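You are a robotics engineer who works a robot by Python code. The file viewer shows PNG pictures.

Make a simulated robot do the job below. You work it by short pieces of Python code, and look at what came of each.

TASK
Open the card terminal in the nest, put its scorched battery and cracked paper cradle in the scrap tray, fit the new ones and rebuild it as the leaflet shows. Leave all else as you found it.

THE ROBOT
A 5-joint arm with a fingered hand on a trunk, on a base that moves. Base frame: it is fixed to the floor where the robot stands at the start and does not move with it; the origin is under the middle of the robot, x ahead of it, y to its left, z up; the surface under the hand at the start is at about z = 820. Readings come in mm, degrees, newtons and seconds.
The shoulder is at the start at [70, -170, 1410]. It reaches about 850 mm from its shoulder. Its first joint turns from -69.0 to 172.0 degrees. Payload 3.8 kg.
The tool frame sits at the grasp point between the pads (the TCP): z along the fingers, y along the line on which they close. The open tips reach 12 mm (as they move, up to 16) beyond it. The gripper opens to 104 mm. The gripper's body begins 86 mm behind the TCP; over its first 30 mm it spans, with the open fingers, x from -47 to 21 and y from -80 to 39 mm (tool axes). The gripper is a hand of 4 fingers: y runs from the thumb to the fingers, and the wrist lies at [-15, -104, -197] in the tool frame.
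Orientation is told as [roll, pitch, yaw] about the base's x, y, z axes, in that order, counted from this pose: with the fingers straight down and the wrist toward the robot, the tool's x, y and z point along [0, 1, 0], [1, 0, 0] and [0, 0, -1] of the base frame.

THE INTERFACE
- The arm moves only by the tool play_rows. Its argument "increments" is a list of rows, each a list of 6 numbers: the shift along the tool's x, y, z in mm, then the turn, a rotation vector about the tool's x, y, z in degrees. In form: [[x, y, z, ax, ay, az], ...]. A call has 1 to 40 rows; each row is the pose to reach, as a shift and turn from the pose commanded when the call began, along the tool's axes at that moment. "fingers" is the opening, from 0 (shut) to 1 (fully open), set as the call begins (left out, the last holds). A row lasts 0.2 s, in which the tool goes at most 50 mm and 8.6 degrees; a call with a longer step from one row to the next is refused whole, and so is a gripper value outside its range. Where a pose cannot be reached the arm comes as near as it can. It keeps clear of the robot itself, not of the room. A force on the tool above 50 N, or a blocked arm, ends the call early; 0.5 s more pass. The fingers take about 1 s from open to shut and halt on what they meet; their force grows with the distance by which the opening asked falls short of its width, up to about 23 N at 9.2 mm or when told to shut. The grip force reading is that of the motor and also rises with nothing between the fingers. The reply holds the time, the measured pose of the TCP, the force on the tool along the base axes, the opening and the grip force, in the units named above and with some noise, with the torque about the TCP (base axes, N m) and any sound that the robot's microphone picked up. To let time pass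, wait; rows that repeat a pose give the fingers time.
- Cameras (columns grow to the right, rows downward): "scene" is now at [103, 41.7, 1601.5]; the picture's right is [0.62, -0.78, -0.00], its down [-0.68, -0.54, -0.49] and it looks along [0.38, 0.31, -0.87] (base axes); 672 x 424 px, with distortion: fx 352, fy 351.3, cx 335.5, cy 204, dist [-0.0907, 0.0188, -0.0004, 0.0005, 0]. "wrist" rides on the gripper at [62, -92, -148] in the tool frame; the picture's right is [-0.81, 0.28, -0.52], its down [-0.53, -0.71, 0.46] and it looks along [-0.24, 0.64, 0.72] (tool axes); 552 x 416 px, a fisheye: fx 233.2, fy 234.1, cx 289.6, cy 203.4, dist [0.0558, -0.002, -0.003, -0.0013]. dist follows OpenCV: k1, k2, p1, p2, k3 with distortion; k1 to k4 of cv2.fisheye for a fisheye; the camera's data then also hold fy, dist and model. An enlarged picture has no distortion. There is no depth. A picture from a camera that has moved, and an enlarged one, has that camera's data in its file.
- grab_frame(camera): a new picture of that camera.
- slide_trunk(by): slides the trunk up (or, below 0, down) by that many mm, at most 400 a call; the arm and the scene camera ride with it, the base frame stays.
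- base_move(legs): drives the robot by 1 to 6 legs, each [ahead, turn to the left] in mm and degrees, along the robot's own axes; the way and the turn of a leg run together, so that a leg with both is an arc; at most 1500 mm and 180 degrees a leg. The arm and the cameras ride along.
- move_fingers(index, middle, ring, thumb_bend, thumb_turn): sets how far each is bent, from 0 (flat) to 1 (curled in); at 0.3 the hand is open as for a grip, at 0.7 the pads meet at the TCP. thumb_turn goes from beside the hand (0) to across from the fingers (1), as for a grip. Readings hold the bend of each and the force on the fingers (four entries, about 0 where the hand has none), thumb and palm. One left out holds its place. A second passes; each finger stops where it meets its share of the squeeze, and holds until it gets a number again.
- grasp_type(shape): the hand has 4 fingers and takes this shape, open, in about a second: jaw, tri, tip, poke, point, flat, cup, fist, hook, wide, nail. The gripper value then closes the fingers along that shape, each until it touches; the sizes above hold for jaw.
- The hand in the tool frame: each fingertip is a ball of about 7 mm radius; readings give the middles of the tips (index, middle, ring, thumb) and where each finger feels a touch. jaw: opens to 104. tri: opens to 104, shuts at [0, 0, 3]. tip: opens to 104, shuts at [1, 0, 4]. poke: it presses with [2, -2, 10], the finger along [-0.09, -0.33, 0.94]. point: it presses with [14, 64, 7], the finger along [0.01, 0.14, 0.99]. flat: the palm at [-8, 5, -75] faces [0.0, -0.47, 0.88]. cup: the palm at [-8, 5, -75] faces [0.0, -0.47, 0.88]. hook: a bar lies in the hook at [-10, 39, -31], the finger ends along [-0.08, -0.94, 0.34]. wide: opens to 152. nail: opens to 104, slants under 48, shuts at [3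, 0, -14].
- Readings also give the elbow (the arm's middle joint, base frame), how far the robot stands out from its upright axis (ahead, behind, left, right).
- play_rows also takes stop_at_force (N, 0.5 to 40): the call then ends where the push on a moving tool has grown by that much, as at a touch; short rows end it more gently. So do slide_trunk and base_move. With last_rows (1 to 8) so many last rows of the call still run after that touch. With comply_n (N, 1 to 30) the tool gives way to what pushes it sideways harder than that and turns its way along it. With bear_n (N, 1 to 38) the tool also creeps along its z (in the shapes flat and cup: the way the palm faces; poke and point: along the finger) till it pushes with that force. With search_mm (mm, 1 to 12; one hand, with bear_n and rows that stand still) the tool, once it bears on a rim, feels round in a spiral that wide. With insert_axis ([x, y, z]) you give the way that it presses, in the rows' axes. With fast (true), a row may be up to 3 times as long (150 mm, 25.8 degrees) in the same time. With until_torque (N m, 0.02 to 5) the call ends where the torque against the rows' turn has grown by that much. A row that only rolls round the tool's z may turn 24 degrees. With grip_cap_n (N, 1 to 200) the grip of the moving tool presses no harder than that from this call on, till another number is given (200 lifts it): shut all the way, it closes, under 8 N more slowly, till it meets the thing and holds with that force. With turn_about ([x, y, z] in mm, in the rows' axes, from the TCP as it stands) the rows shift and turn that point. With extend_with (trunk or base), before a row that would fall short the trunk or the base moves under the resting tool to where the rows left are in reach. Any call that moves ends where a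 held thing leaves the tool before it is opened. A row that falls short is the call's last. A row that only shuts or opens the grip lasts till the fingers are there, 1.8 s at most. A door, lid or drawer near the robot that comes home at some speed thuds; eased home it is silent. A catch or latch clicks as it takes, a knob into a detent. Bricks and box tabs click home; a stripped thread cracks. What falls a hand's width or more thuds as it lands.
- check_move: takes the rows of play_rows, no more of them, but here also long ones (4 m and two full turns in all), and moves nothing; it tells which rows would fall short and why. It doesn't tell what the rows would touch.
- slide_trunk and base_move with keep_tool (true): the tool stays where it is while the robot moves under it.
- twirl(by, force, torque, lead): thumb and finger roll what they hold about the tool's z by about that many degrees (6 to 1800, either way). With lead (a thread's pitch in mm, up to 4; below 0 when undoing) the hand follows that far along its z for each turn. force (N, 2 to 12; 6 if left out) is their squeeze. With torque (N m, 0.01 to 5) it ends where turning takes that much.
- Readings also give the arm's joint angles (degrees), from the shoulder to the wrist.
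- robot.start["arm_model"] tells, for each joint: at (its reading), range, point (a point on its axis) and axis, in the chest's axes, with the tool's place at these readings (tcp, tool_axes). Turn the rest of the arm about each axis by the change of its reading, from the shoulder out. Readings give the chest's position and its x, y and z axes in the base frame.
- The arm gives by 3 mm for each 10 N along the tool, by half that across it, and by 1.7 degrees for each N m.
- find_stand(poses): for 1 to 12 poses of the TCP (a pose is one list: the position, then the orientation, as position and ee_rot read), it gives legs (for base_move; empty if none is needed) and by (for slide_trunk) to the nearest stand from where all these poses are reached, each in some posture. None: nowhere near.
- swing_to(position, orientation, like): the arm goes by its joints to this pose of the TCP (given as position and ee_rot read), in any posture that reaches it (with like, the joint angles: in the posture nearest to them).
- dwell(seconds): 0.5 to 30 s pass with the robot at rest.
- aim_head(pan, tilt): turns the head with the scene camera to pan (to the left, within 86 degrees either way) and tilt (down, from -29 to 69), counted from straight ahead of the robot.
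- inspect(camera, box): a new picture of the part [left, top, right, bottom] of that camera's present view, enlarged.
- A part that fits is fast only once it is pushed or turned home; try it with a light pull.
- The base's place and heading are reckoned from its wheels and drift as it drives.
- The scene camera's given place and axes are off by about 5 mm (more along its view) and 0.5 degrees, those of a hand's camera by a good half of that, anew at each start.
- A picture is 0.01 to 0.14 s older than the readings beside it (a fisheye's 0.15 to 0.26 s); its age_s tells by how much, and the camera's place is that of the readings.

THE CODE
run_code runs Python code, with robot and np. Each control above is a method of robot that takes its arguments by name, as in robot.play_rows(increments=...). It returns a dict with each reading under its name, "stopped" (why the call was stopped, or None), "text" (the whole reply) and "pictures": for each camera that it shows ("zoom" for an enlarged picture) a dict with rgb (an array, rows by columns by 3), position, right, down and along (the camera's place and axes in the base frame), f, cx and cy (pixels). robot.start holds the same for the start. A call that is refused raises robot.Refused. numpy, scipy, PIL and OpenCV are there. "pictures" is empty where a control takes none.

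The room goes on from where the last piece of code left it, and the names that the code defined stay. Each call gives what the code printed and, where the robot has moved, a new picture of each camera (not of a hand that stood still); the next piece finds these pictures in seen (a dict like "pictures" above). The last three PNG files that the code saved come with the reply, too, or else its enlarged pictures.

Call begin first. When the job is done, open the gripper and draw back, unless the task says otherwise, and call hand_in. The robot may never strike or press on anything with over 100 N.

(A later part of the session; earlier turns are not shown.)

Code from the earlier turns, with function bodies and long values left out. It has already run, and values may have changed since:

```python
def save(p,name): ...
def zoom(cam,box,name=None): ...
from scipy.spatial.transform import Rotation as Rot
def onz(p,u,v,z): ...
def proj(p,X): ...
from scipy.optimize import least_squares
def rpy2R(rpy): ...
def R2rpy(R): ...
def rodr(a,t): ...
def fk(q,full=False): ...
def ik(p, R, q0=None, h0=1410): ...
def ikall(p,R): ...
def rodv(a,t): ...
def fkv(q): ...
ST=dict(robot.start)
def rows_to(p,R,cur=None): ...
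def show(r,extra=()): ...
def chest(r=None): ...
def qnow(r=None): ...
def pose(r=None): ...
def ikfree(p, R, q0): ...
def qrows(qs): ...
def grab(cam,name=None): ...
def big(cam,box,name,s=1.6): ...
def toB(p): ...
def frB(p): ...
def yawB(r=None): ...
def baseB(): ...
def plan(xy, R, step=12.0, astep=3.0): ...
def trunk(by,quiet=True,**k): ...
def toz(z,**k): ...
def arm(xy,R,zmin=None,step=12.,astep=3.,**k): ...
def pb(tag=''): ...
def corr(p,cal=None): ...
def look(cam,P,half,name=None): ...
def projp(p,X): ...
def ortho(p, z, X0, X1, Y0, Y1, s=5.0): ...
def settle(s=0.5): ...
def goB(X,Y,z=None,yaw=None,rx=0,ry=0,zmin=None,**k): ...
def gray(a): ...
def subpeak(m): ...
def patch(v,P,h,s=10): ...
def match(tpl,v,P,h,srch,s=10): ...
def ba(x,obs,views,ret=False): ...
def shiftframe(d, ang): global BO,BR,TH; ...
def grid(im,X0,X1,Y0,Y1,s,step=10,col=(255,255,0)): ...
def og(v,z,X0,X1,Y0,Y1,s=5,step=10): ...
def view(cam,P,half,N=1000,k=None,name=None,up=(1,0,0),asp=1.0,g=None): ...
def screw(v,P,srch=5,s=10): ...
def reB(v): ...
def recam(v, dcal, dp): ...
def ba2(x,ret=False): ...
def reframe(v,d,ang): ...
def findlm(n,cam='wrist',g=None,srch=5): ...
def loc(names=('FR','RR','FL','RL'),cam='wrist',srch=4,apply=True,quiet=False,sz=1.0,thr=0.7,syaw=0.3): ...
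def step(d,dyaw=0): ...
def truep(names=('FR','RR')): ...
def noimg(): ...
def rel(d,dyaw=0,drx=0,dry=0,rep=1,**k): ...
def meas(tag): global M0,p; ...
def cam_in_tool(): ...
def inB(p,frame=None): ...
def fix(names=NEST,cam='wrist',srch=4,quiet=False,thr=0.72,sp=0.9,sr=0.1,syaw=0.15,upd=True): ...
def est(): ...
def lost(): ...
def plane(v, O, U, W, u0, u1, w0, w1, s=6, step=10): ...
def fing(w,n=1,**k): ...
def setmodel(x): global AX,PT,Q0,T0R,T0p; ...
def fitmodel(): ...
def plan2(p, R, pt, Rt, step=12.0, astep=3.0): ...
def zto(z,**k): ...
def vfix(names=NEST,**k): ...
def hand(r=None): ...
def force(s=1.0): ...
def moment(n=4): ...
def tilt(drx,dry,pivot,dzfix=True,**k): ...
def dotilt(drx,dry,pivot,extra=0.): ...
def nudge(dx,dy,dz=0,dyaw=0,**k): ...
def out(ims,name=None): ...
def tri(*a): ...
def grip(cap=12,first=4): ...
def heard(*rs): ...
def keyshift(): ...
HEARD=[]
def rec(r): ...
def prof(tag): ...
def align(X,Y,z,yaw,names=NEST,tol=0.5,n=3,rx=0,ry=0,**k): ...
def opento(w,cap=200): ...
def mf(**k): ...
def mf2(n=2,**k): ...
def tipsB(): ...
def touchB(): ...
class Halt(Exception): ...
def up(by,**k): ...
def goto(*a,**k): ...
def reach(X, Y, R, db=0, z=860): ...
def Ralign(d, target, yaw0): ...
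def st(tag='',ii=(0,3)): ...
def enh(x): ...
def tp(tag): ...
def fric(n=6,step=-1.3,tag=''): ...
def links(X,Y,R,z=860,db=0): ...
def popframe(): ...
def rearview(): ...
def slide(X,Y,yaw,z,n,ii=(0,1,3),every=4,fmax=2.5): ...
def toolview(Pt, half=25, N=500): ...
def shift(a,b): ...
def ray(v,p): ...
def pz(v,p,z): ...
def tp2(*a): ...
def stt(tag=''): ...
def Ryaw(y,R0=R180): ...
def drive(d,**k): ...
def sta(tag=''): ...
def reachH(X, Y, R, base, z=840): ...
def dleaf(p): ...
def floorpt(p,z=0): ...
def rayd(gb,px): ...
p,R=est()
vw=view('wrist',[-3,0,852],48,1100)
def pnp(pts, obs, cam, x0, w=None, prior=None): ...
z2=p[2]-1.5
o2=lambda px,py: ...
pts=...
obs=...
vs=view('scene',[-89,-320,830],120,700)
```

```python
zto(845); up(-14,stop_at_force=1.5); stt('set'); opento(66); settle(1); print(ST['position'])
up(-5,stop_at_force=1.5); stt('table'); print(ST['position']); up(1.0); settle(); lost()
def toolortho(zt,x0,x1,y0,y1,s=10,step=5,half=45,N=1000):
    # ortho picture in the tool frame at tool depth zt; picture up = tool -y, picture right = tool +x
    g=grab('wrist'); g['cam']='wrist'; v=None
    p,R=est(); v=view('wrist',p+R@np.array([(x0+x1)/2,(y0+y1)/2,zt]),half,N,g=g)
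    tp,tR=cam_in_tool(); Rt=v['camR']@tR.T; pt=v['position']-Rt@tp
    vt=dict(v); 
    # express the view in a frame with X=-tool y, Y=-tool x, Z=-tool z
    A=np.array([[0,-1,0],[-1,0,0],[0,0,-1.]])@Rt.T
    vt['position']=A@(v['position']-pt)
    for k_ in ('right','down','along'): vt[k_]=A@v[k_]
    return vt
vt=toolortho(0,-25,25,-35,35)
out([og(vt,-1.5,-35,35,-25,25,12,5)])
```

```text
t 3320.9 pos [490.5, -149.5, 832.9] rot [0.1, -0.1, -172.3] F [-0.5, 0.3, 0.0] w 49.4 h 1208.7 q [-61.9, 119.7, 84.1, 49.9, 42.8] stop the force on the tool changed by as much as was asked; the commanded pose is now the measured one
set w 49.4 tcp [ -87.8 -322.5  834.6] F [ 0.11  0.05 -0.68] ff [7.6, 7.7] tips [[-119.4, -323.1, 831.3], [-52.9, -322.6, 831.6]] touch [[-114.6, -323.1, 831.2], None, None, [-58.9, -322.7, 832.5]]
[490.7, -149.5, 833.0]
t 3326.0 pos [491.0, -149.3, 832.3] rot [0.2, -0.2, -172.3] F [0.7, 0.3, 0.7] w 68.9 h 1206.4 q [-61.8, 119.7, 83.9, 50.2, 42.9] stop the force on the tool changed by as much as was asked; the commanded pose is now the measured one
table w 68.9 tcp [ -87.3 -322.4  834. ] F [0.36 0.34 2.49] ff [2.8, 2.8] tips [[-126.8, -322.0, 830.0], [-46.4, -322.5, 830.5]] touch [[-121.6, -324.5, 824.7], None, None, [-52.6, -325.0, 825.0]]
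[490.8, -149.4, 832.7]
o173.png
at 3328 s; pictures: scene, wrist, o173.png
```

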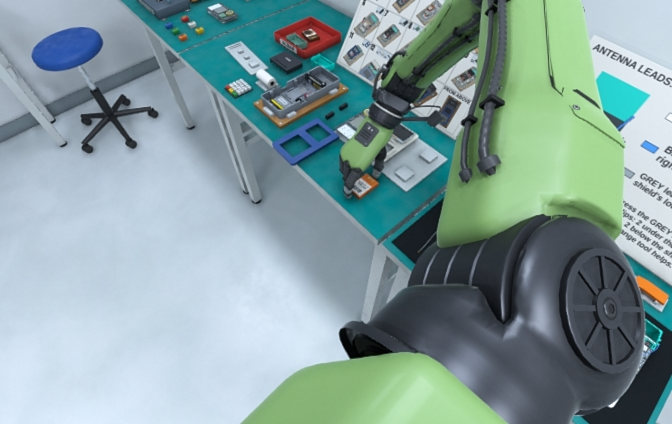

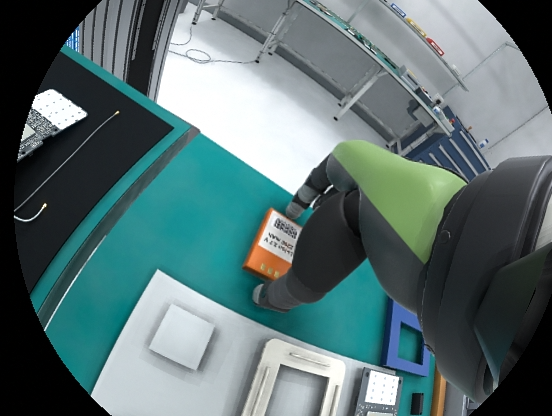

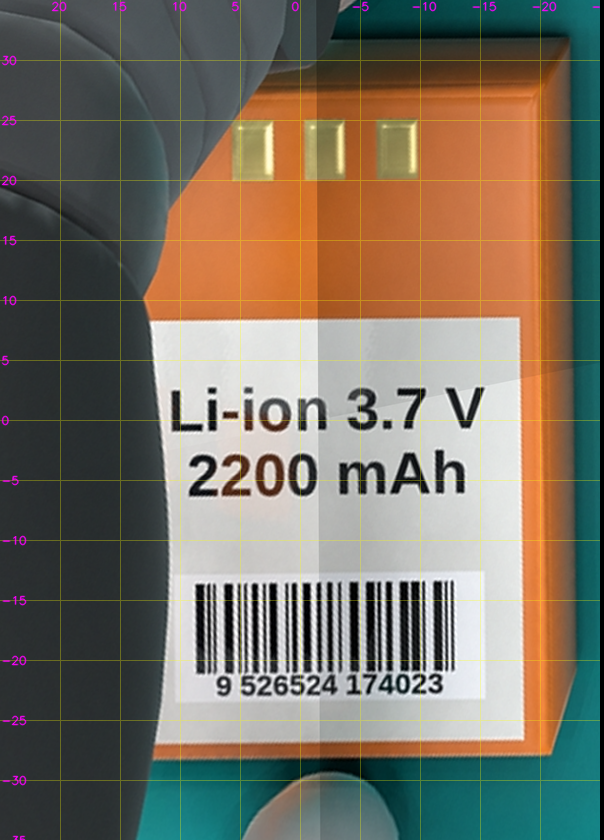

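```python
up(1.5); nudge(-0.3,-2.8,0,0.6); opento(62); settle(); up(-5,stop_at_force=1.5); stt('table'); print(ST['position']); up(0.5); grip(8,3); stt('grip'); up(8); stt('lift')
vt=toolortho(0,-25,25,-35,35)
out([og(vt,-1.5,-35,35,-25,25,12,5)])
```

```text
t 3332.9 pos [491.8, -152.5, 832.2] rot [0.1, -0.2, -171.9] F [-0.7, 0.5, 2.2] w 64.4 h 1210.3 q [-62.3, 119.7, 84.1, 49.9, 42.1] stop the force on the tool changed by as much as was asked; the commanded pose is now the measured one
table w 64.4 tcp [ -86.9 -325.6  833.9] F [0.23 0.26 3.1 ] ff [2.5, 3.7] tips [[-124.8, -325.8, 830.0], [-48.2, -325.6, 830.8]] touch [[-120.5, -327.7, 825.3], None, None, [-50.6, -328.8, 824.8]]
[491.8, -152.5, 832.4]
w 50.3 ff 8.2 [8.5, 0.1, 0.0, 0.0, 9.8, 0.0] tips [[-0.2, 29.5, 4.3], [-9.5, -3.3, -58.9], [-24.8, -4.7, -65.9], [0.2, -36.5, 3.5]] F [1.1, -0.1, 2.3] M [-0.03, -0.03, 0.0]
touch [[0.4, 25.7, 4.0], None, None, [1.7, -32.1, 5.4]] F [-0.49 -0.23  1.79]
grip w 50.3 tcp [ -87.4 -325.7  834.1] F [ 0.38 -1.01  2.24] ff [8.3, 9.7] tips [[-116.9, -325.6, 829.8], [-50.9, -325.7, 830.5]] touch [[-112.9, -325.8, 829.8], None, None, [-55.5, -326.8, 829.1]]
lift w 49.8 tcp [ -88.3 -326.5  842. ] F [ 0.29  0.11 -1.02] ff [7.9, 7.9] tips [[-117.8, -326.4, 837.8], [-52.4, -325.8, 838.3]] touch [[-114.1, -326.1, 837.6], None, None, [-58.5, -325.2, 838.7]]
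o174.png
at 3340 s; pictures: scene, wrist, o174.png
```

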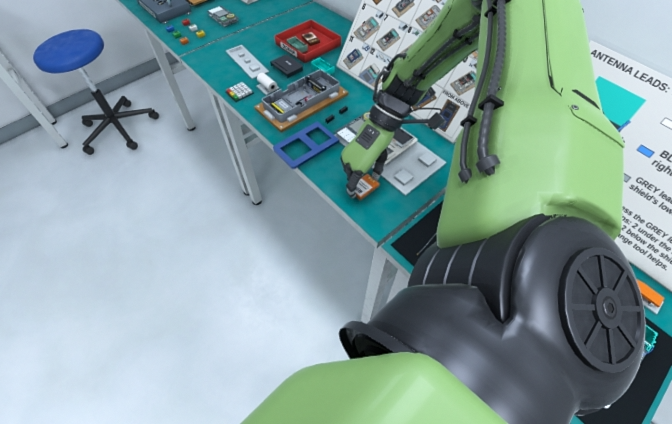

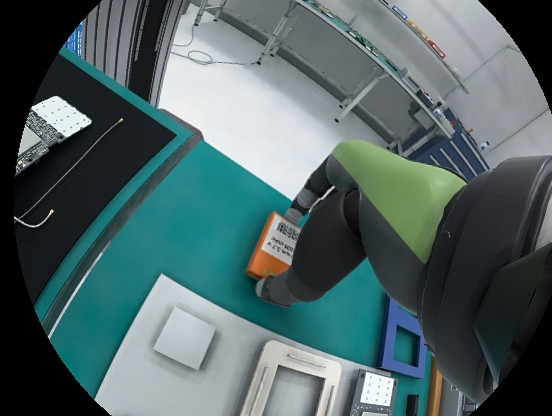

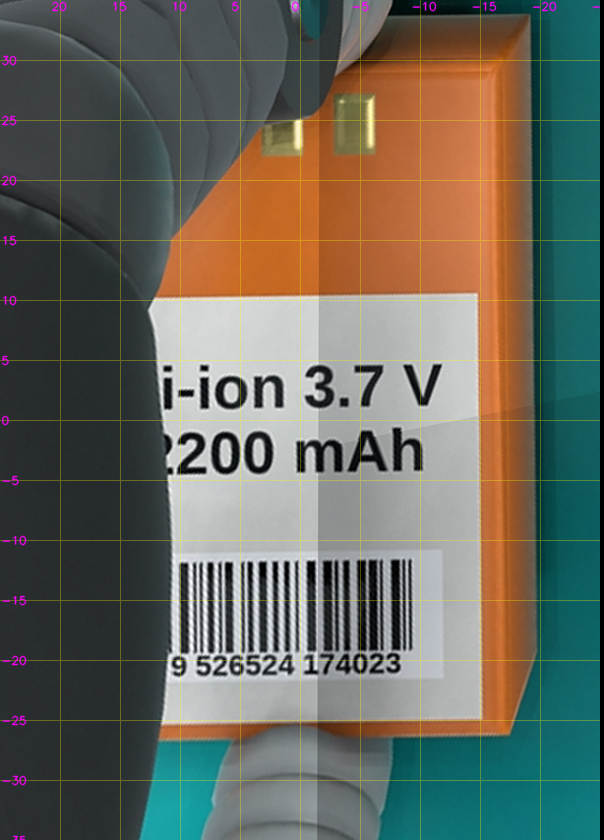

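```python
up(50); drive(285); vfix(srch=10,sp=5,syaw=0.6); vfix()
goto(-6.5,11.5,872,179.4); vfix(srch=6,sp=3,syaw=0.5); vfix(); vfix(); stt('over'); p,R=est()
vw=view('wrist',[-3,0,852],48,1100); z2=p[2]-1.5
out([og(vw,z2,-40,35,-15,25,12,5),og(vw,837,-40,35,-30,10,12,5)])
```

```text
t 3343.2 pos [434.5, 130.0, 889.8] rot [0.1, -0.1, -171.6] F [-0.6, 0.9, -0.1] w 50.3 h 1268.4 q [-62.4, 119.6, 84.3, 49.7, 42.0] stop None
base [-493.44 -438.71   93.75]
fix ['FR'] err 0.00 d [-2.75  0.14  0.11  0.    0.    0.03] TCP [-107.39  -38.21  891.8 ] rpy [   0.04   -0.17 -179.64]
fix ['FR'] err 0.00 d [-0.2  -0.13  0.06 -0.01  0.01  0.01] TCP [-107.39  -38.28  891.88] rpy [   0.05   -0.18 -179.64]
fix ['FR', 'RR', 'RL'] err 0.01 d [-1.77  1.78 -0.96  0.02 -0.04  0.59] TCP [ -6.68  12.88 870.49] rpy [  -0.11   -0.01 -179.98]
fix ['FR', 'RR', 'RL'] err 0.02 d [-1.3   0.86 -0.78  0.04  0.    0.39] TCP [ -6.63  12.75 870.33] rpy [  -0.13   -0.06 -179.99]
fix ['FR', 'RR', 'RL'] err 0.03 d [-1.18  0.49 -0.59  0.04 -0.02  0.29] TCP [ -6.66  12.74 870.32] rpy [ -0.13  -0.04 180.  ]
over w 50.2 tcp [ -6.7  12.7 870.3] F [ 0.05 -0.14 -0.11] ff [7.8, 7.8] tips [[-36.2, 13.0, 866.0], [29.4, 13.5, 867.6]] touch [[-32.5, 12.6, 866.3], None, None, [22.9, 12.4, 867.1]]
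o175.png
at 3353 s; pictures: scene, wrist, o175.png
```

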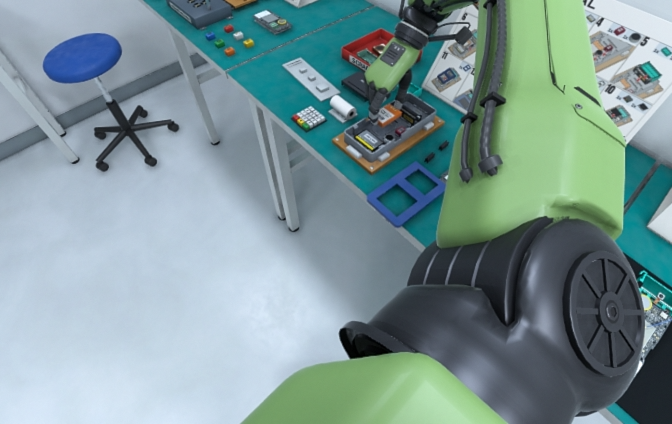

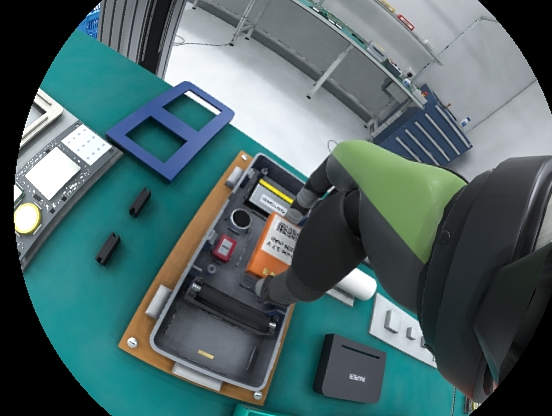

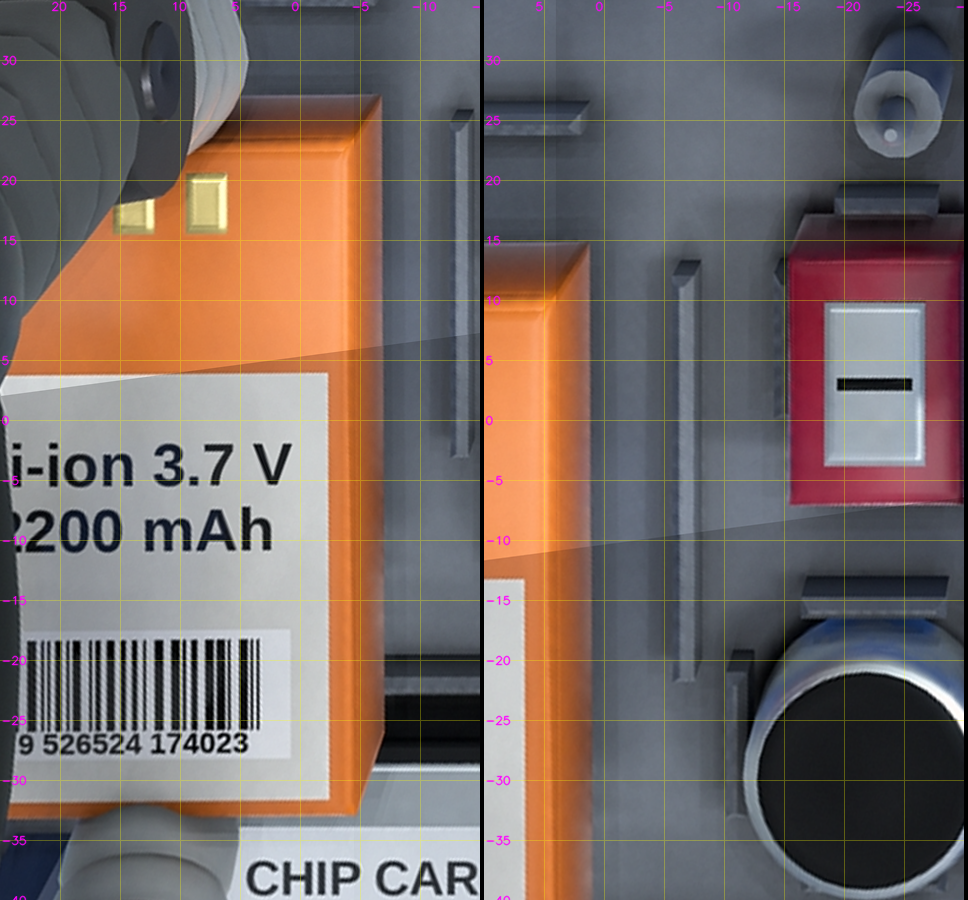

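```python
nudge(0.1,-1.0,0,-0.4); zto(858); vfix(); zto(852,stop_at_force=2); vfix(); stt('above'); p,R=est()
vw=view('wrist',[-3,0,840],42,1100); z2=p[2]-1.5
vs=view('scene',[-5,10,842],45,700)
out([og(vw,z2,-40,35,-15,25,12,5),og(vw,p[2]-13,-40,35,-15,25,12,5),vs['rgb']])
```

```text
fix ['FR', 'RR', 'RL'] err 0.03 d [-0.65  1.04 -1.15  0.02  0.03  0.21] TCP [ -6.83  11.52 858.62] rpy [ -0.01  -0.1  179.54]
fix ['FR', 'RR', 'RL'] err 0.03 d [-0.76 -0.22 -1.33  0.02 -0.06  0.24] TCP [ -6.93  11.54 851.8 ] rpy [ -0.05  -0.15 179.54]
above w 50.0 tcp [ -6.9  11.5 851.8] F [-0.05  0.16 -0.6 ] ff [8.1, 8.2] tips [[-37.6, 11.2, 847.5], [28.7, 11.3, 848.3]] touch [[-32.9, 10.1, 847.9], None, None, [22.9, 12.2, 849.1]]
o176.png
at 3358 s; pictures: scene, wrist, o176.png
```

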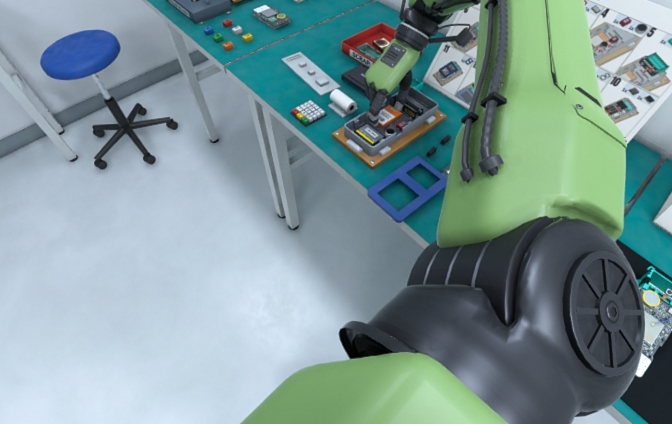

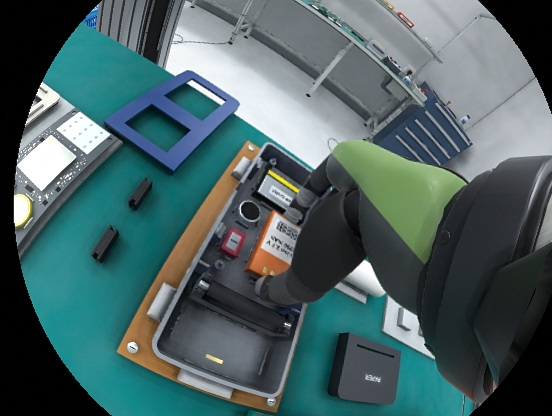

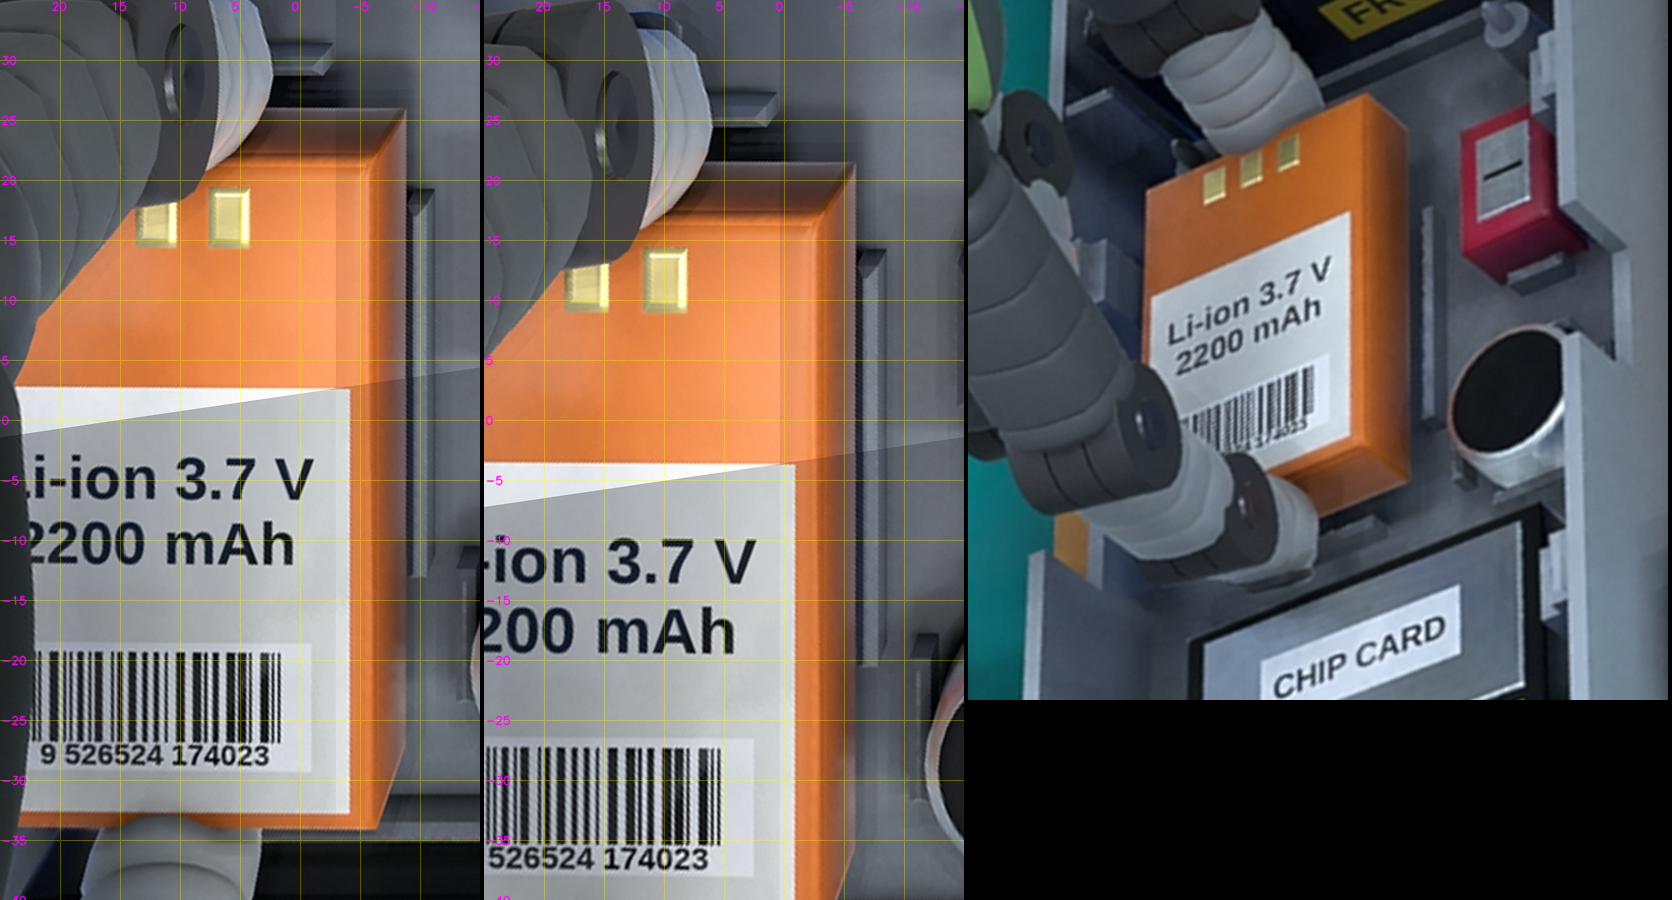

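```python
nudge(1.5,0.7,0,0); vfix(); stt('above'); p,R=est()
vw=view('wrist',[-3,0,840],42,1100); z2=p[2]-1.5
out([og(vw,z2,-40,35,-15,25,12,5),og(vw,p[2]-13,-40,35,-15,25,12,5),og(vw,837,-40,35,-15,25,12,5)])
```

```text
fix ['FR', 'RR', 'RL'] err 0.04 d [ 0.55  0.78 -1.22 -0.   -0.01  0.22] TCP [ -4.33  11.55 851.9 ] rpy [ -0.05  -0.2  179.57]
above w 50.1 tcp [ -4.3  11.5 851.9] F [-0.17  0.07 -0.1 ] ff [8.1, 8.0] tips [[-35.0, 11.2, 847.6], [31.3, 11.3, 848.4]] touch [[-30.4, 10.6, 848.6], None, None, [25.9, 11.7, 848.4]]
o177.png
at 3360 s; pictures: scene, wrist, o177.png
```

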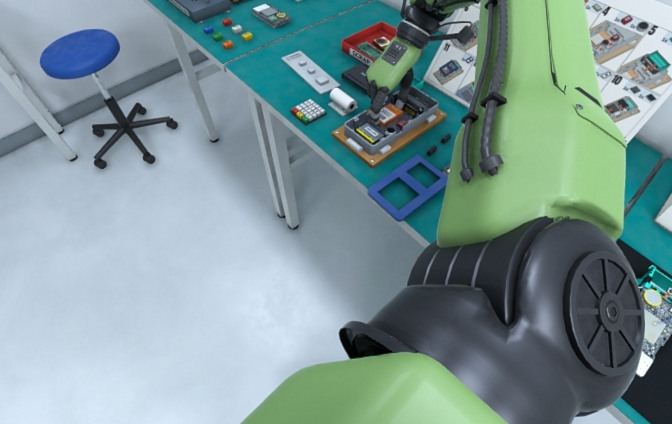

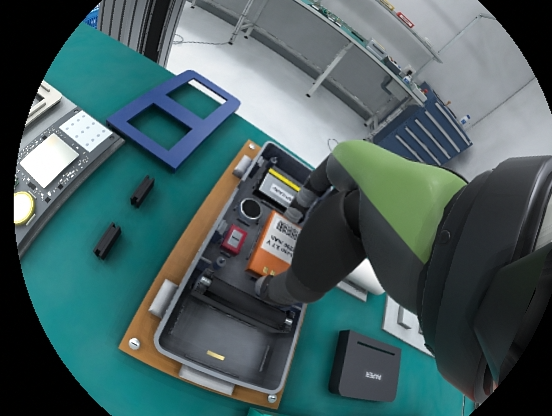

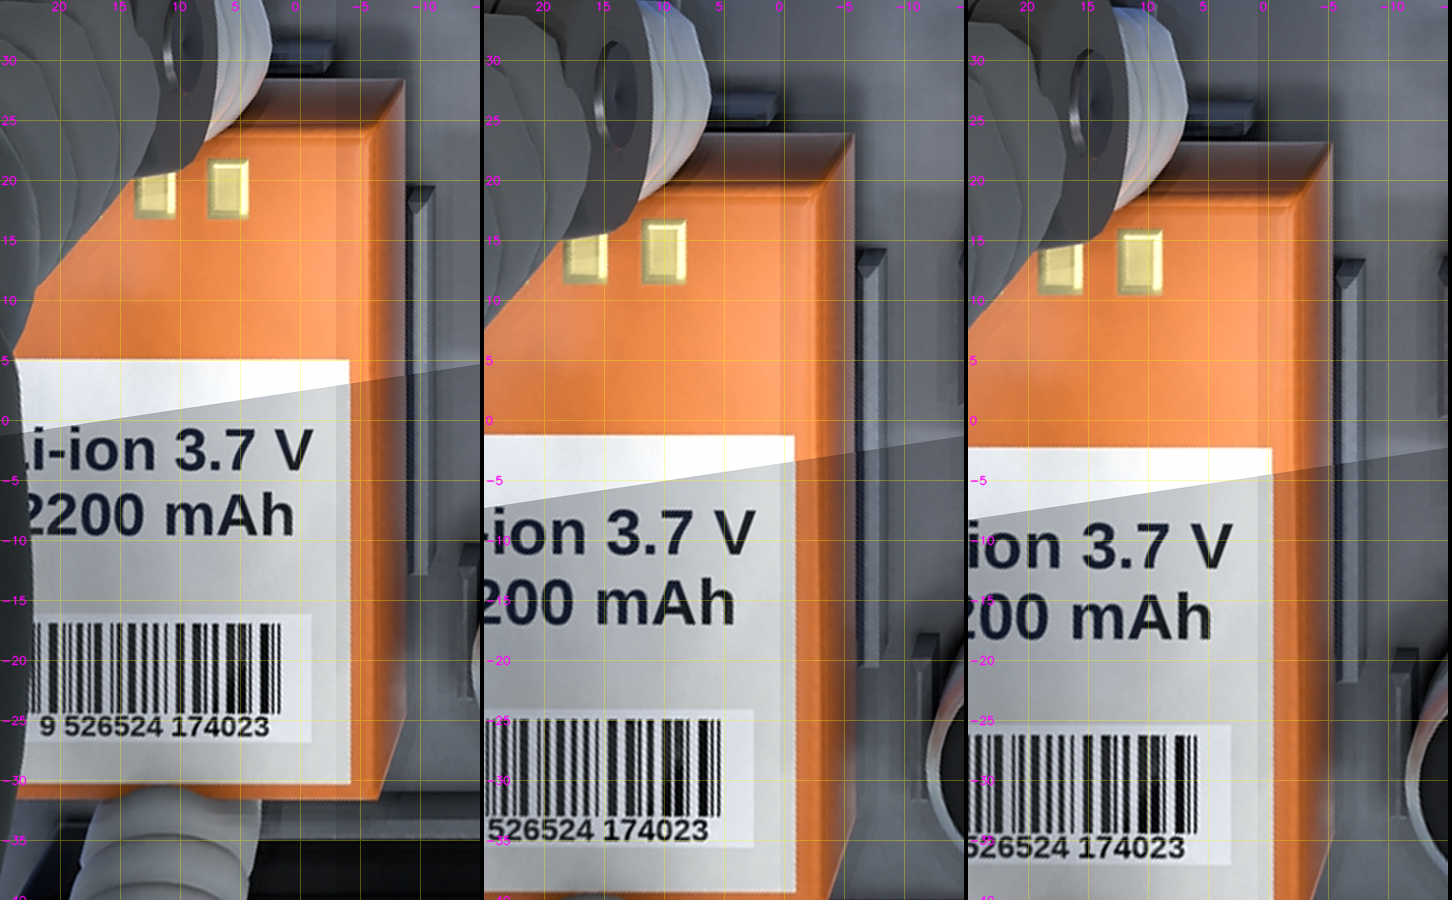

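```python
def trim(X,Y,tol=0.3,n=6,gain=0.8):
    for i in range(n):
        p,R=est(); e=np.array([X,Y])-p[:2]
        if np.abs(e).max()<tol: break
        nudge(*(e*gain)); vfix(quiet=True)
    print('trim',est()[0].round(2),R2rpy(est()[1]),'steps',i)
trim(-5.2,12.1); stt('above'); p,R=est()
vw=view('wrist',[-3,0,840],42,1100); z2=p[2]-1.5
out([og(vw,z2,-40,35,-15,25,12,5),og(vw,p[2]-13,-40,35,-15,25,12,5)])
```

```text
trim [ -5.2   12.36 851.36] [ -0.03  -0.09 179.53] steps 4
above w 49.5 tcp [ -5.2  12.4 851.4] F [-0.11 -0.2  -0.67] ff [8.1, 8.0] tips [[-35.4, 12.4, 847.6], [30.4, 12.7, 847.8]] touch [[-31.9, 12.9, 847.2], None, None, [24.7, 12.1, 848.3]]
o178.png
at 3366 s; pictures: scene, wrist, o178.png
```

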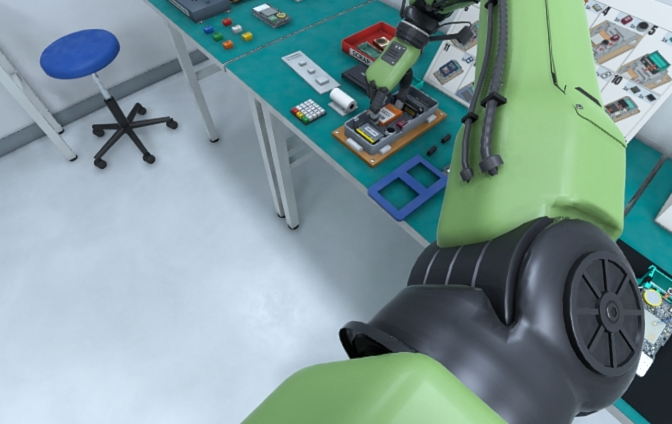

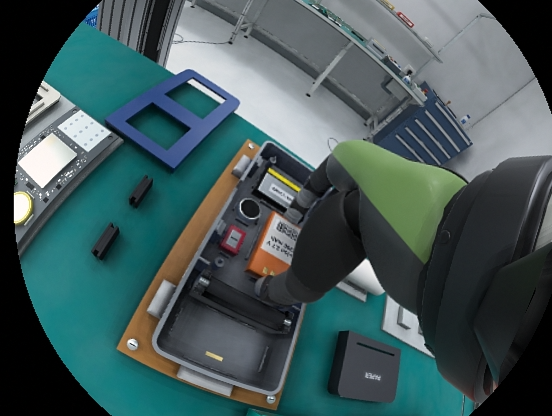

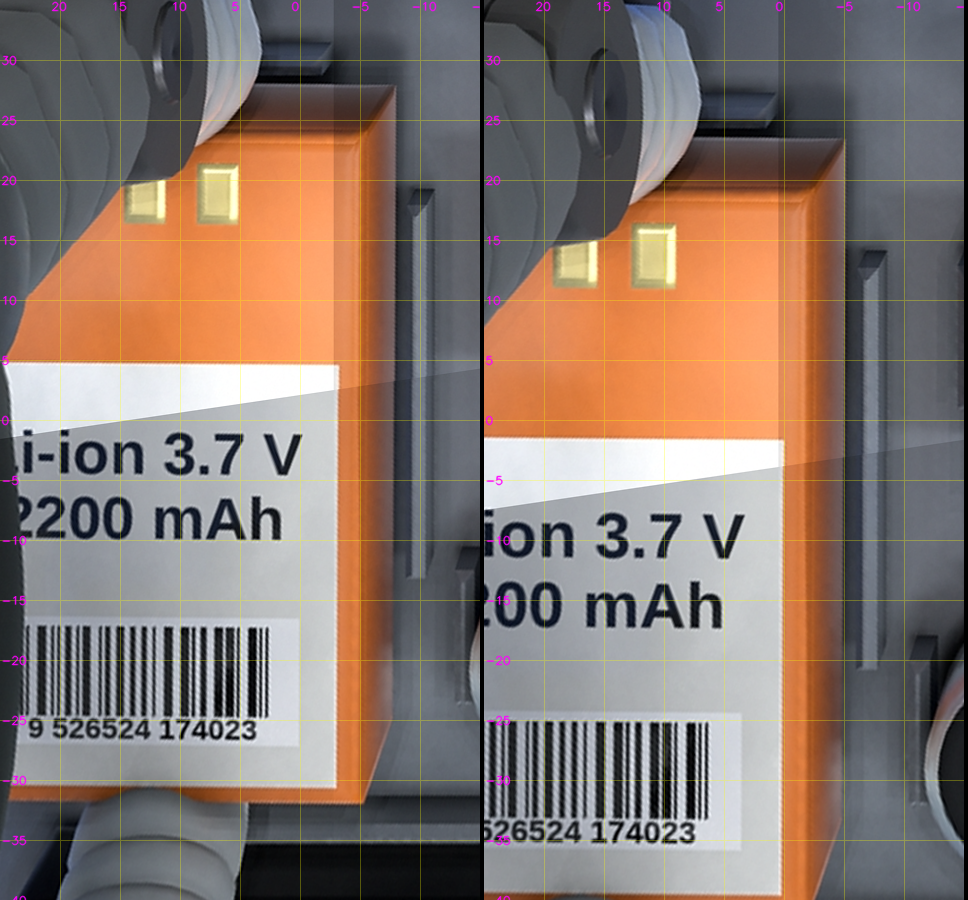

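```python
r=up(-6,stop_at_force=2.5); vfix(); stt('down'); p,R=est()
vw=view('wrist',[-3,0,840],42,1100); z2=p[2]-1.5
vs=view('scene',[-5,10,842],45,700)
out([og(vw,z2,-40,35,-15,25,12,5),og(vw,845.6,-40,35,-15,25,12,5),vs['rgb']])
```

```text
t 3366.7 pos [530.0, 191.3, 845.2] rot [0.0, -0.2, -173.1] F [0.6, 0.0, -1.0] w 49.6 h 1120.7 q [-59.9, 120.8, 55.3, 79.3, 45.5] stop the force on the tool changed by as much as was asked; the commanded pose is now the measured one
fix ['FR', 'RR', 'RL'] err 0.02 d [-0.3  -0.56 -0.94 -0.02 -0.03  0.12] TCP [ -5.68  12.06 846.99] rpy [ -0.01  -0.21 179.56]
down w 49.6 tcp [ -5.7  12.1 847. ] F [-1.01 -0.02 -0.29] ff [8.5, 7.4] tips [[-36.9, 12.5, 842.6], [29.7, 12.4, 844.5]] touch [[-32.6, 12.3, 843.4], None, None, [24.4, 10.9, 843.5]]
o179.png
at 3368 s; pictures: scene, wrist, o179.png
```

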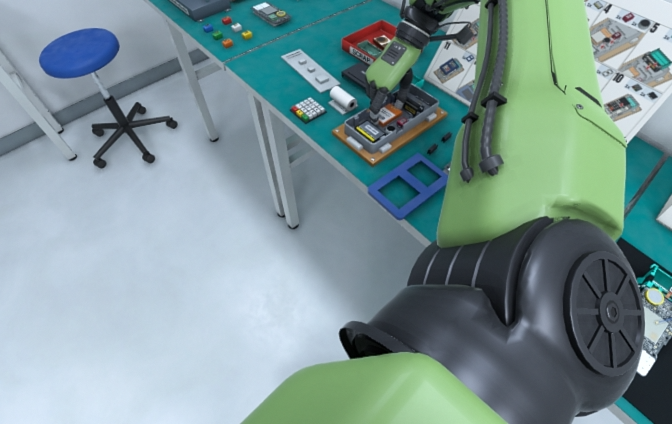

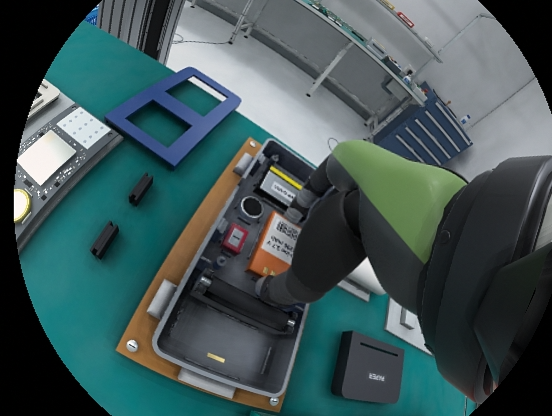

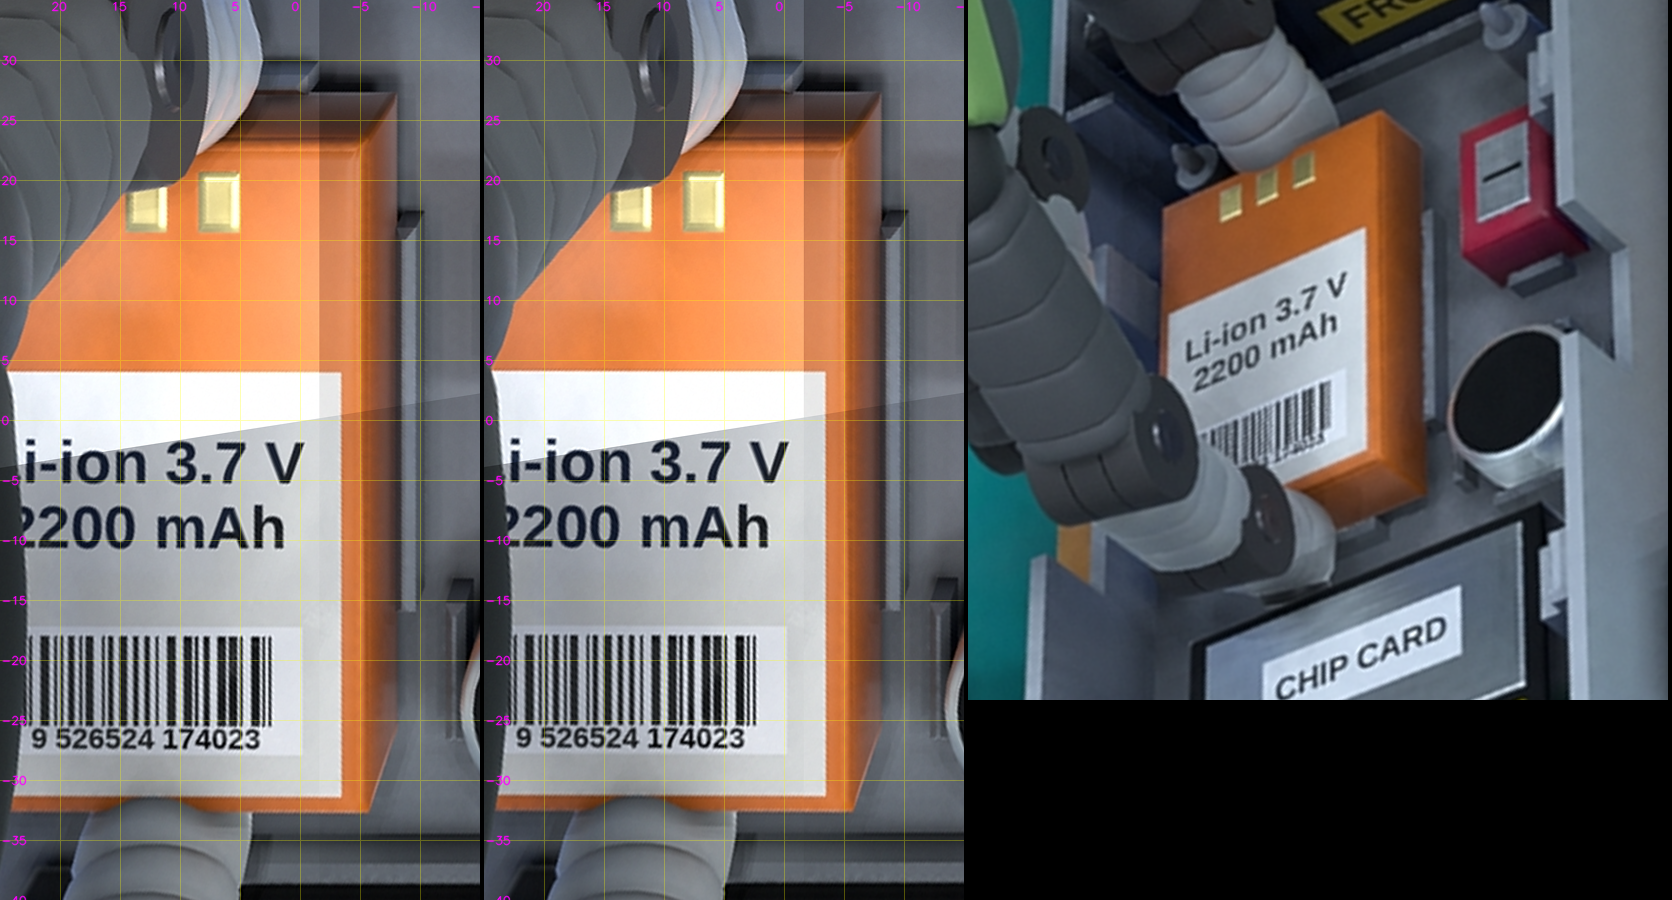

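```python
r=up(-2.0,stop_at_force=4); stt('press'); print(r['text'][-300:]); print(HEARD[-3:])
```

```text
press w 49.6 tcp [ -5.7  12.1 845. ] F [-0.79  0.65  1.86] ff [9.8, 7.7] tips [[-36.9, 12.5, 840.6], [29.7, 12.4, 842.5]] touch [[-32.4, 11.6, 839.4], None, None, [24.8, 12.0, 841.9]]
 0.3, 1182.1]
trunk travel left (down, up): [-572.0, 368.0]
robot x, y, heading: [104.5, -320.0, 101.6]
stands out: [481.0, 272.0, 309.0, 683.0]
chest position: [107.1, -320.4, 1120.7]
chest axes: [[-0.1947, 0.9809, 0.0001], [-0.9809, -0.1947, 0.0], [0.0, -0.0001, 1.0]]
head pan, tilt: [-45.0, 55.0]
[(2216.2, 'heard: snap'), (2601.0, 'heard: pop'), (2907.8, 'heard: pop')]
at 3369 s; pictures: scene, wrist
```

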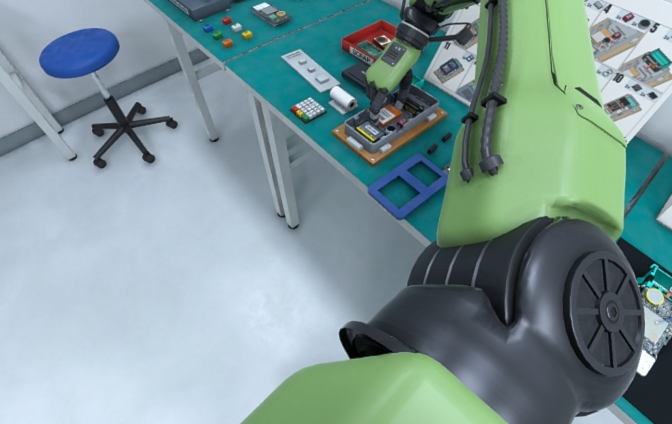

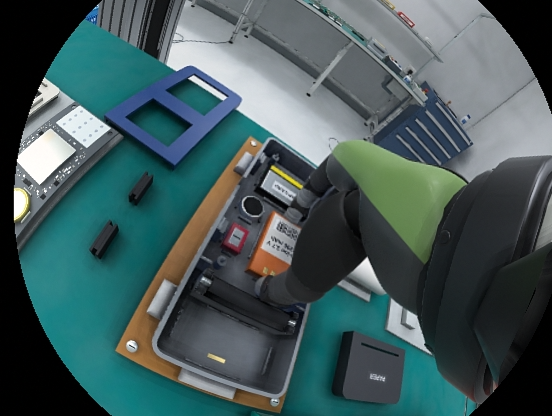

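```python
up(1.8); opento(56); stt('open'); up(4,stop_at_force=2); stt('up4'); up(28); vfix(); p,R=est()
vw=view('wrist',[-3,8,840],42,1100)
out([og(vw,845.6,-40,35,-15,40,12,5)])
```

```text
open w 54.5 tcp [ -5.7  12.1 846.8] F [-0.28  0.74  0.14] ff [5.9, 4.4] tips [[-38.8, 12.9, 844.2], [31.3, 10.8, 844.5]] touch [[-42.7, 9.6, 842.6], None, None, [41.7, 10.8, 852.5]]
   >> 3373.6 heard: pop
t 3373.6 pos [530.4, 191.9, 849.9] rot [0.0, -0.2, -173.1] F [-0.4, 0.3, 1.0] w 58.8 h 1123.1 q [-59.8, 120.9, 55.1, 79.6, 45.6] stop None
   !! heard: pop
up4 w 58.8 tcp [ -5.7  12.1 850.8] F [-0.63  0.54  0.91] ff [4.1, 4.0] tips [[-39.6, 12.0, 846.8], [33.0, 10.8, 848.1]] touch [[-47.7, 8.1, 845.6], None, None, [42.6, 12.3, 854.2]]
fix ['FR', 'RR'] err 0.01 d [-0.45  0.12  0.91  0.    0.05  0.05] TCP [ -4.75  12.16 878.65] rpy [ -0.09  -0.23 179.53]
o180.png
at 3376 s; pictures: scene, wrist, o180.png
```

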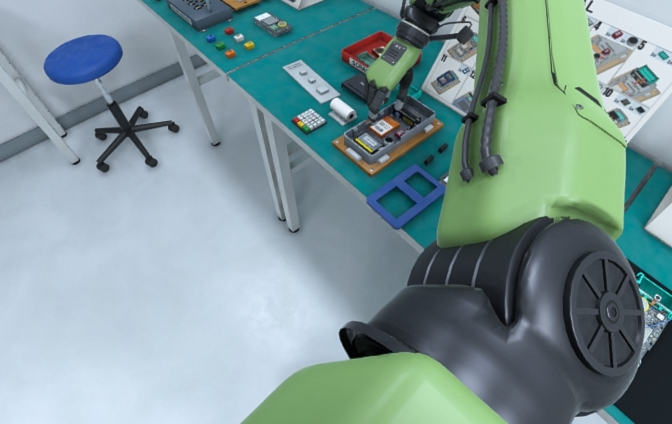

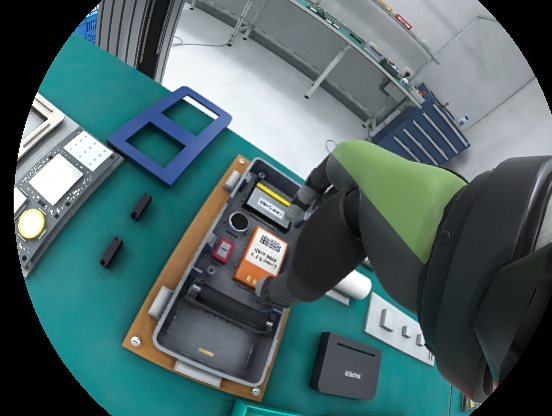

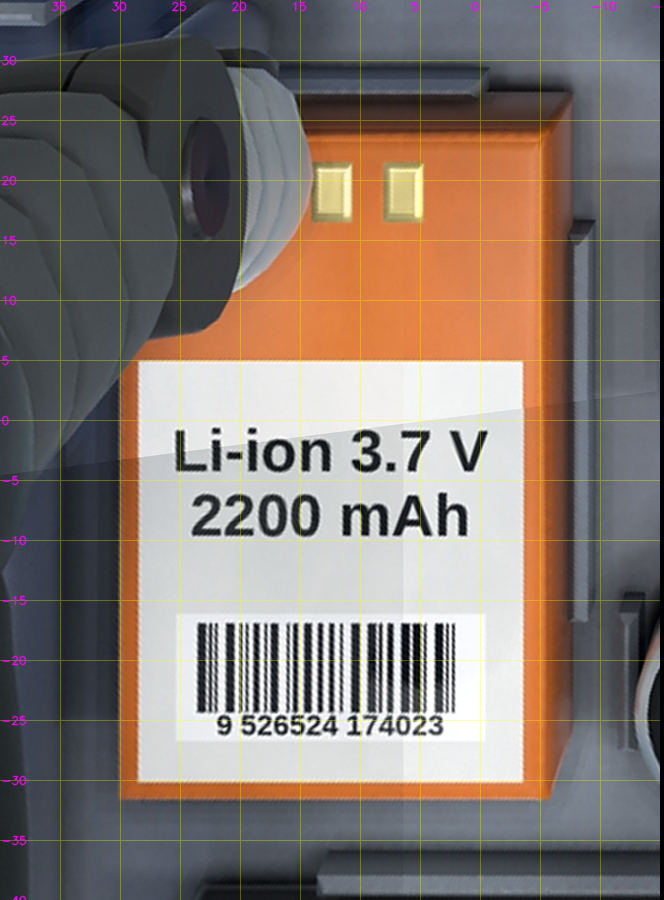

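```python
up(12); goto(-5,30,892,180); vfix()
vw=view('wrist',[-65,0,842],45,900); v2=view('wrist',[50,0,845],45,900); vs=view('scene',[-65,0,842],50,800); vs2=view('scene',[50,0,845],50,800)
out([vw['rgb'],v2['rgb']]); out([vs['rgb'],vs2['rgb']])
```

```text
fix ['FR', 'RR', 'RL'] err 0.01 d [-0.9  -0.25 -0.33 -0.01  0.01  0.06] TCP [ -4.49  29.25 891.53] rpy [  -0.13   -0.   -179.96]
o181.png
o182.png
at 3380 s; pictures: scene, wrist, o181.png, o182.png
```

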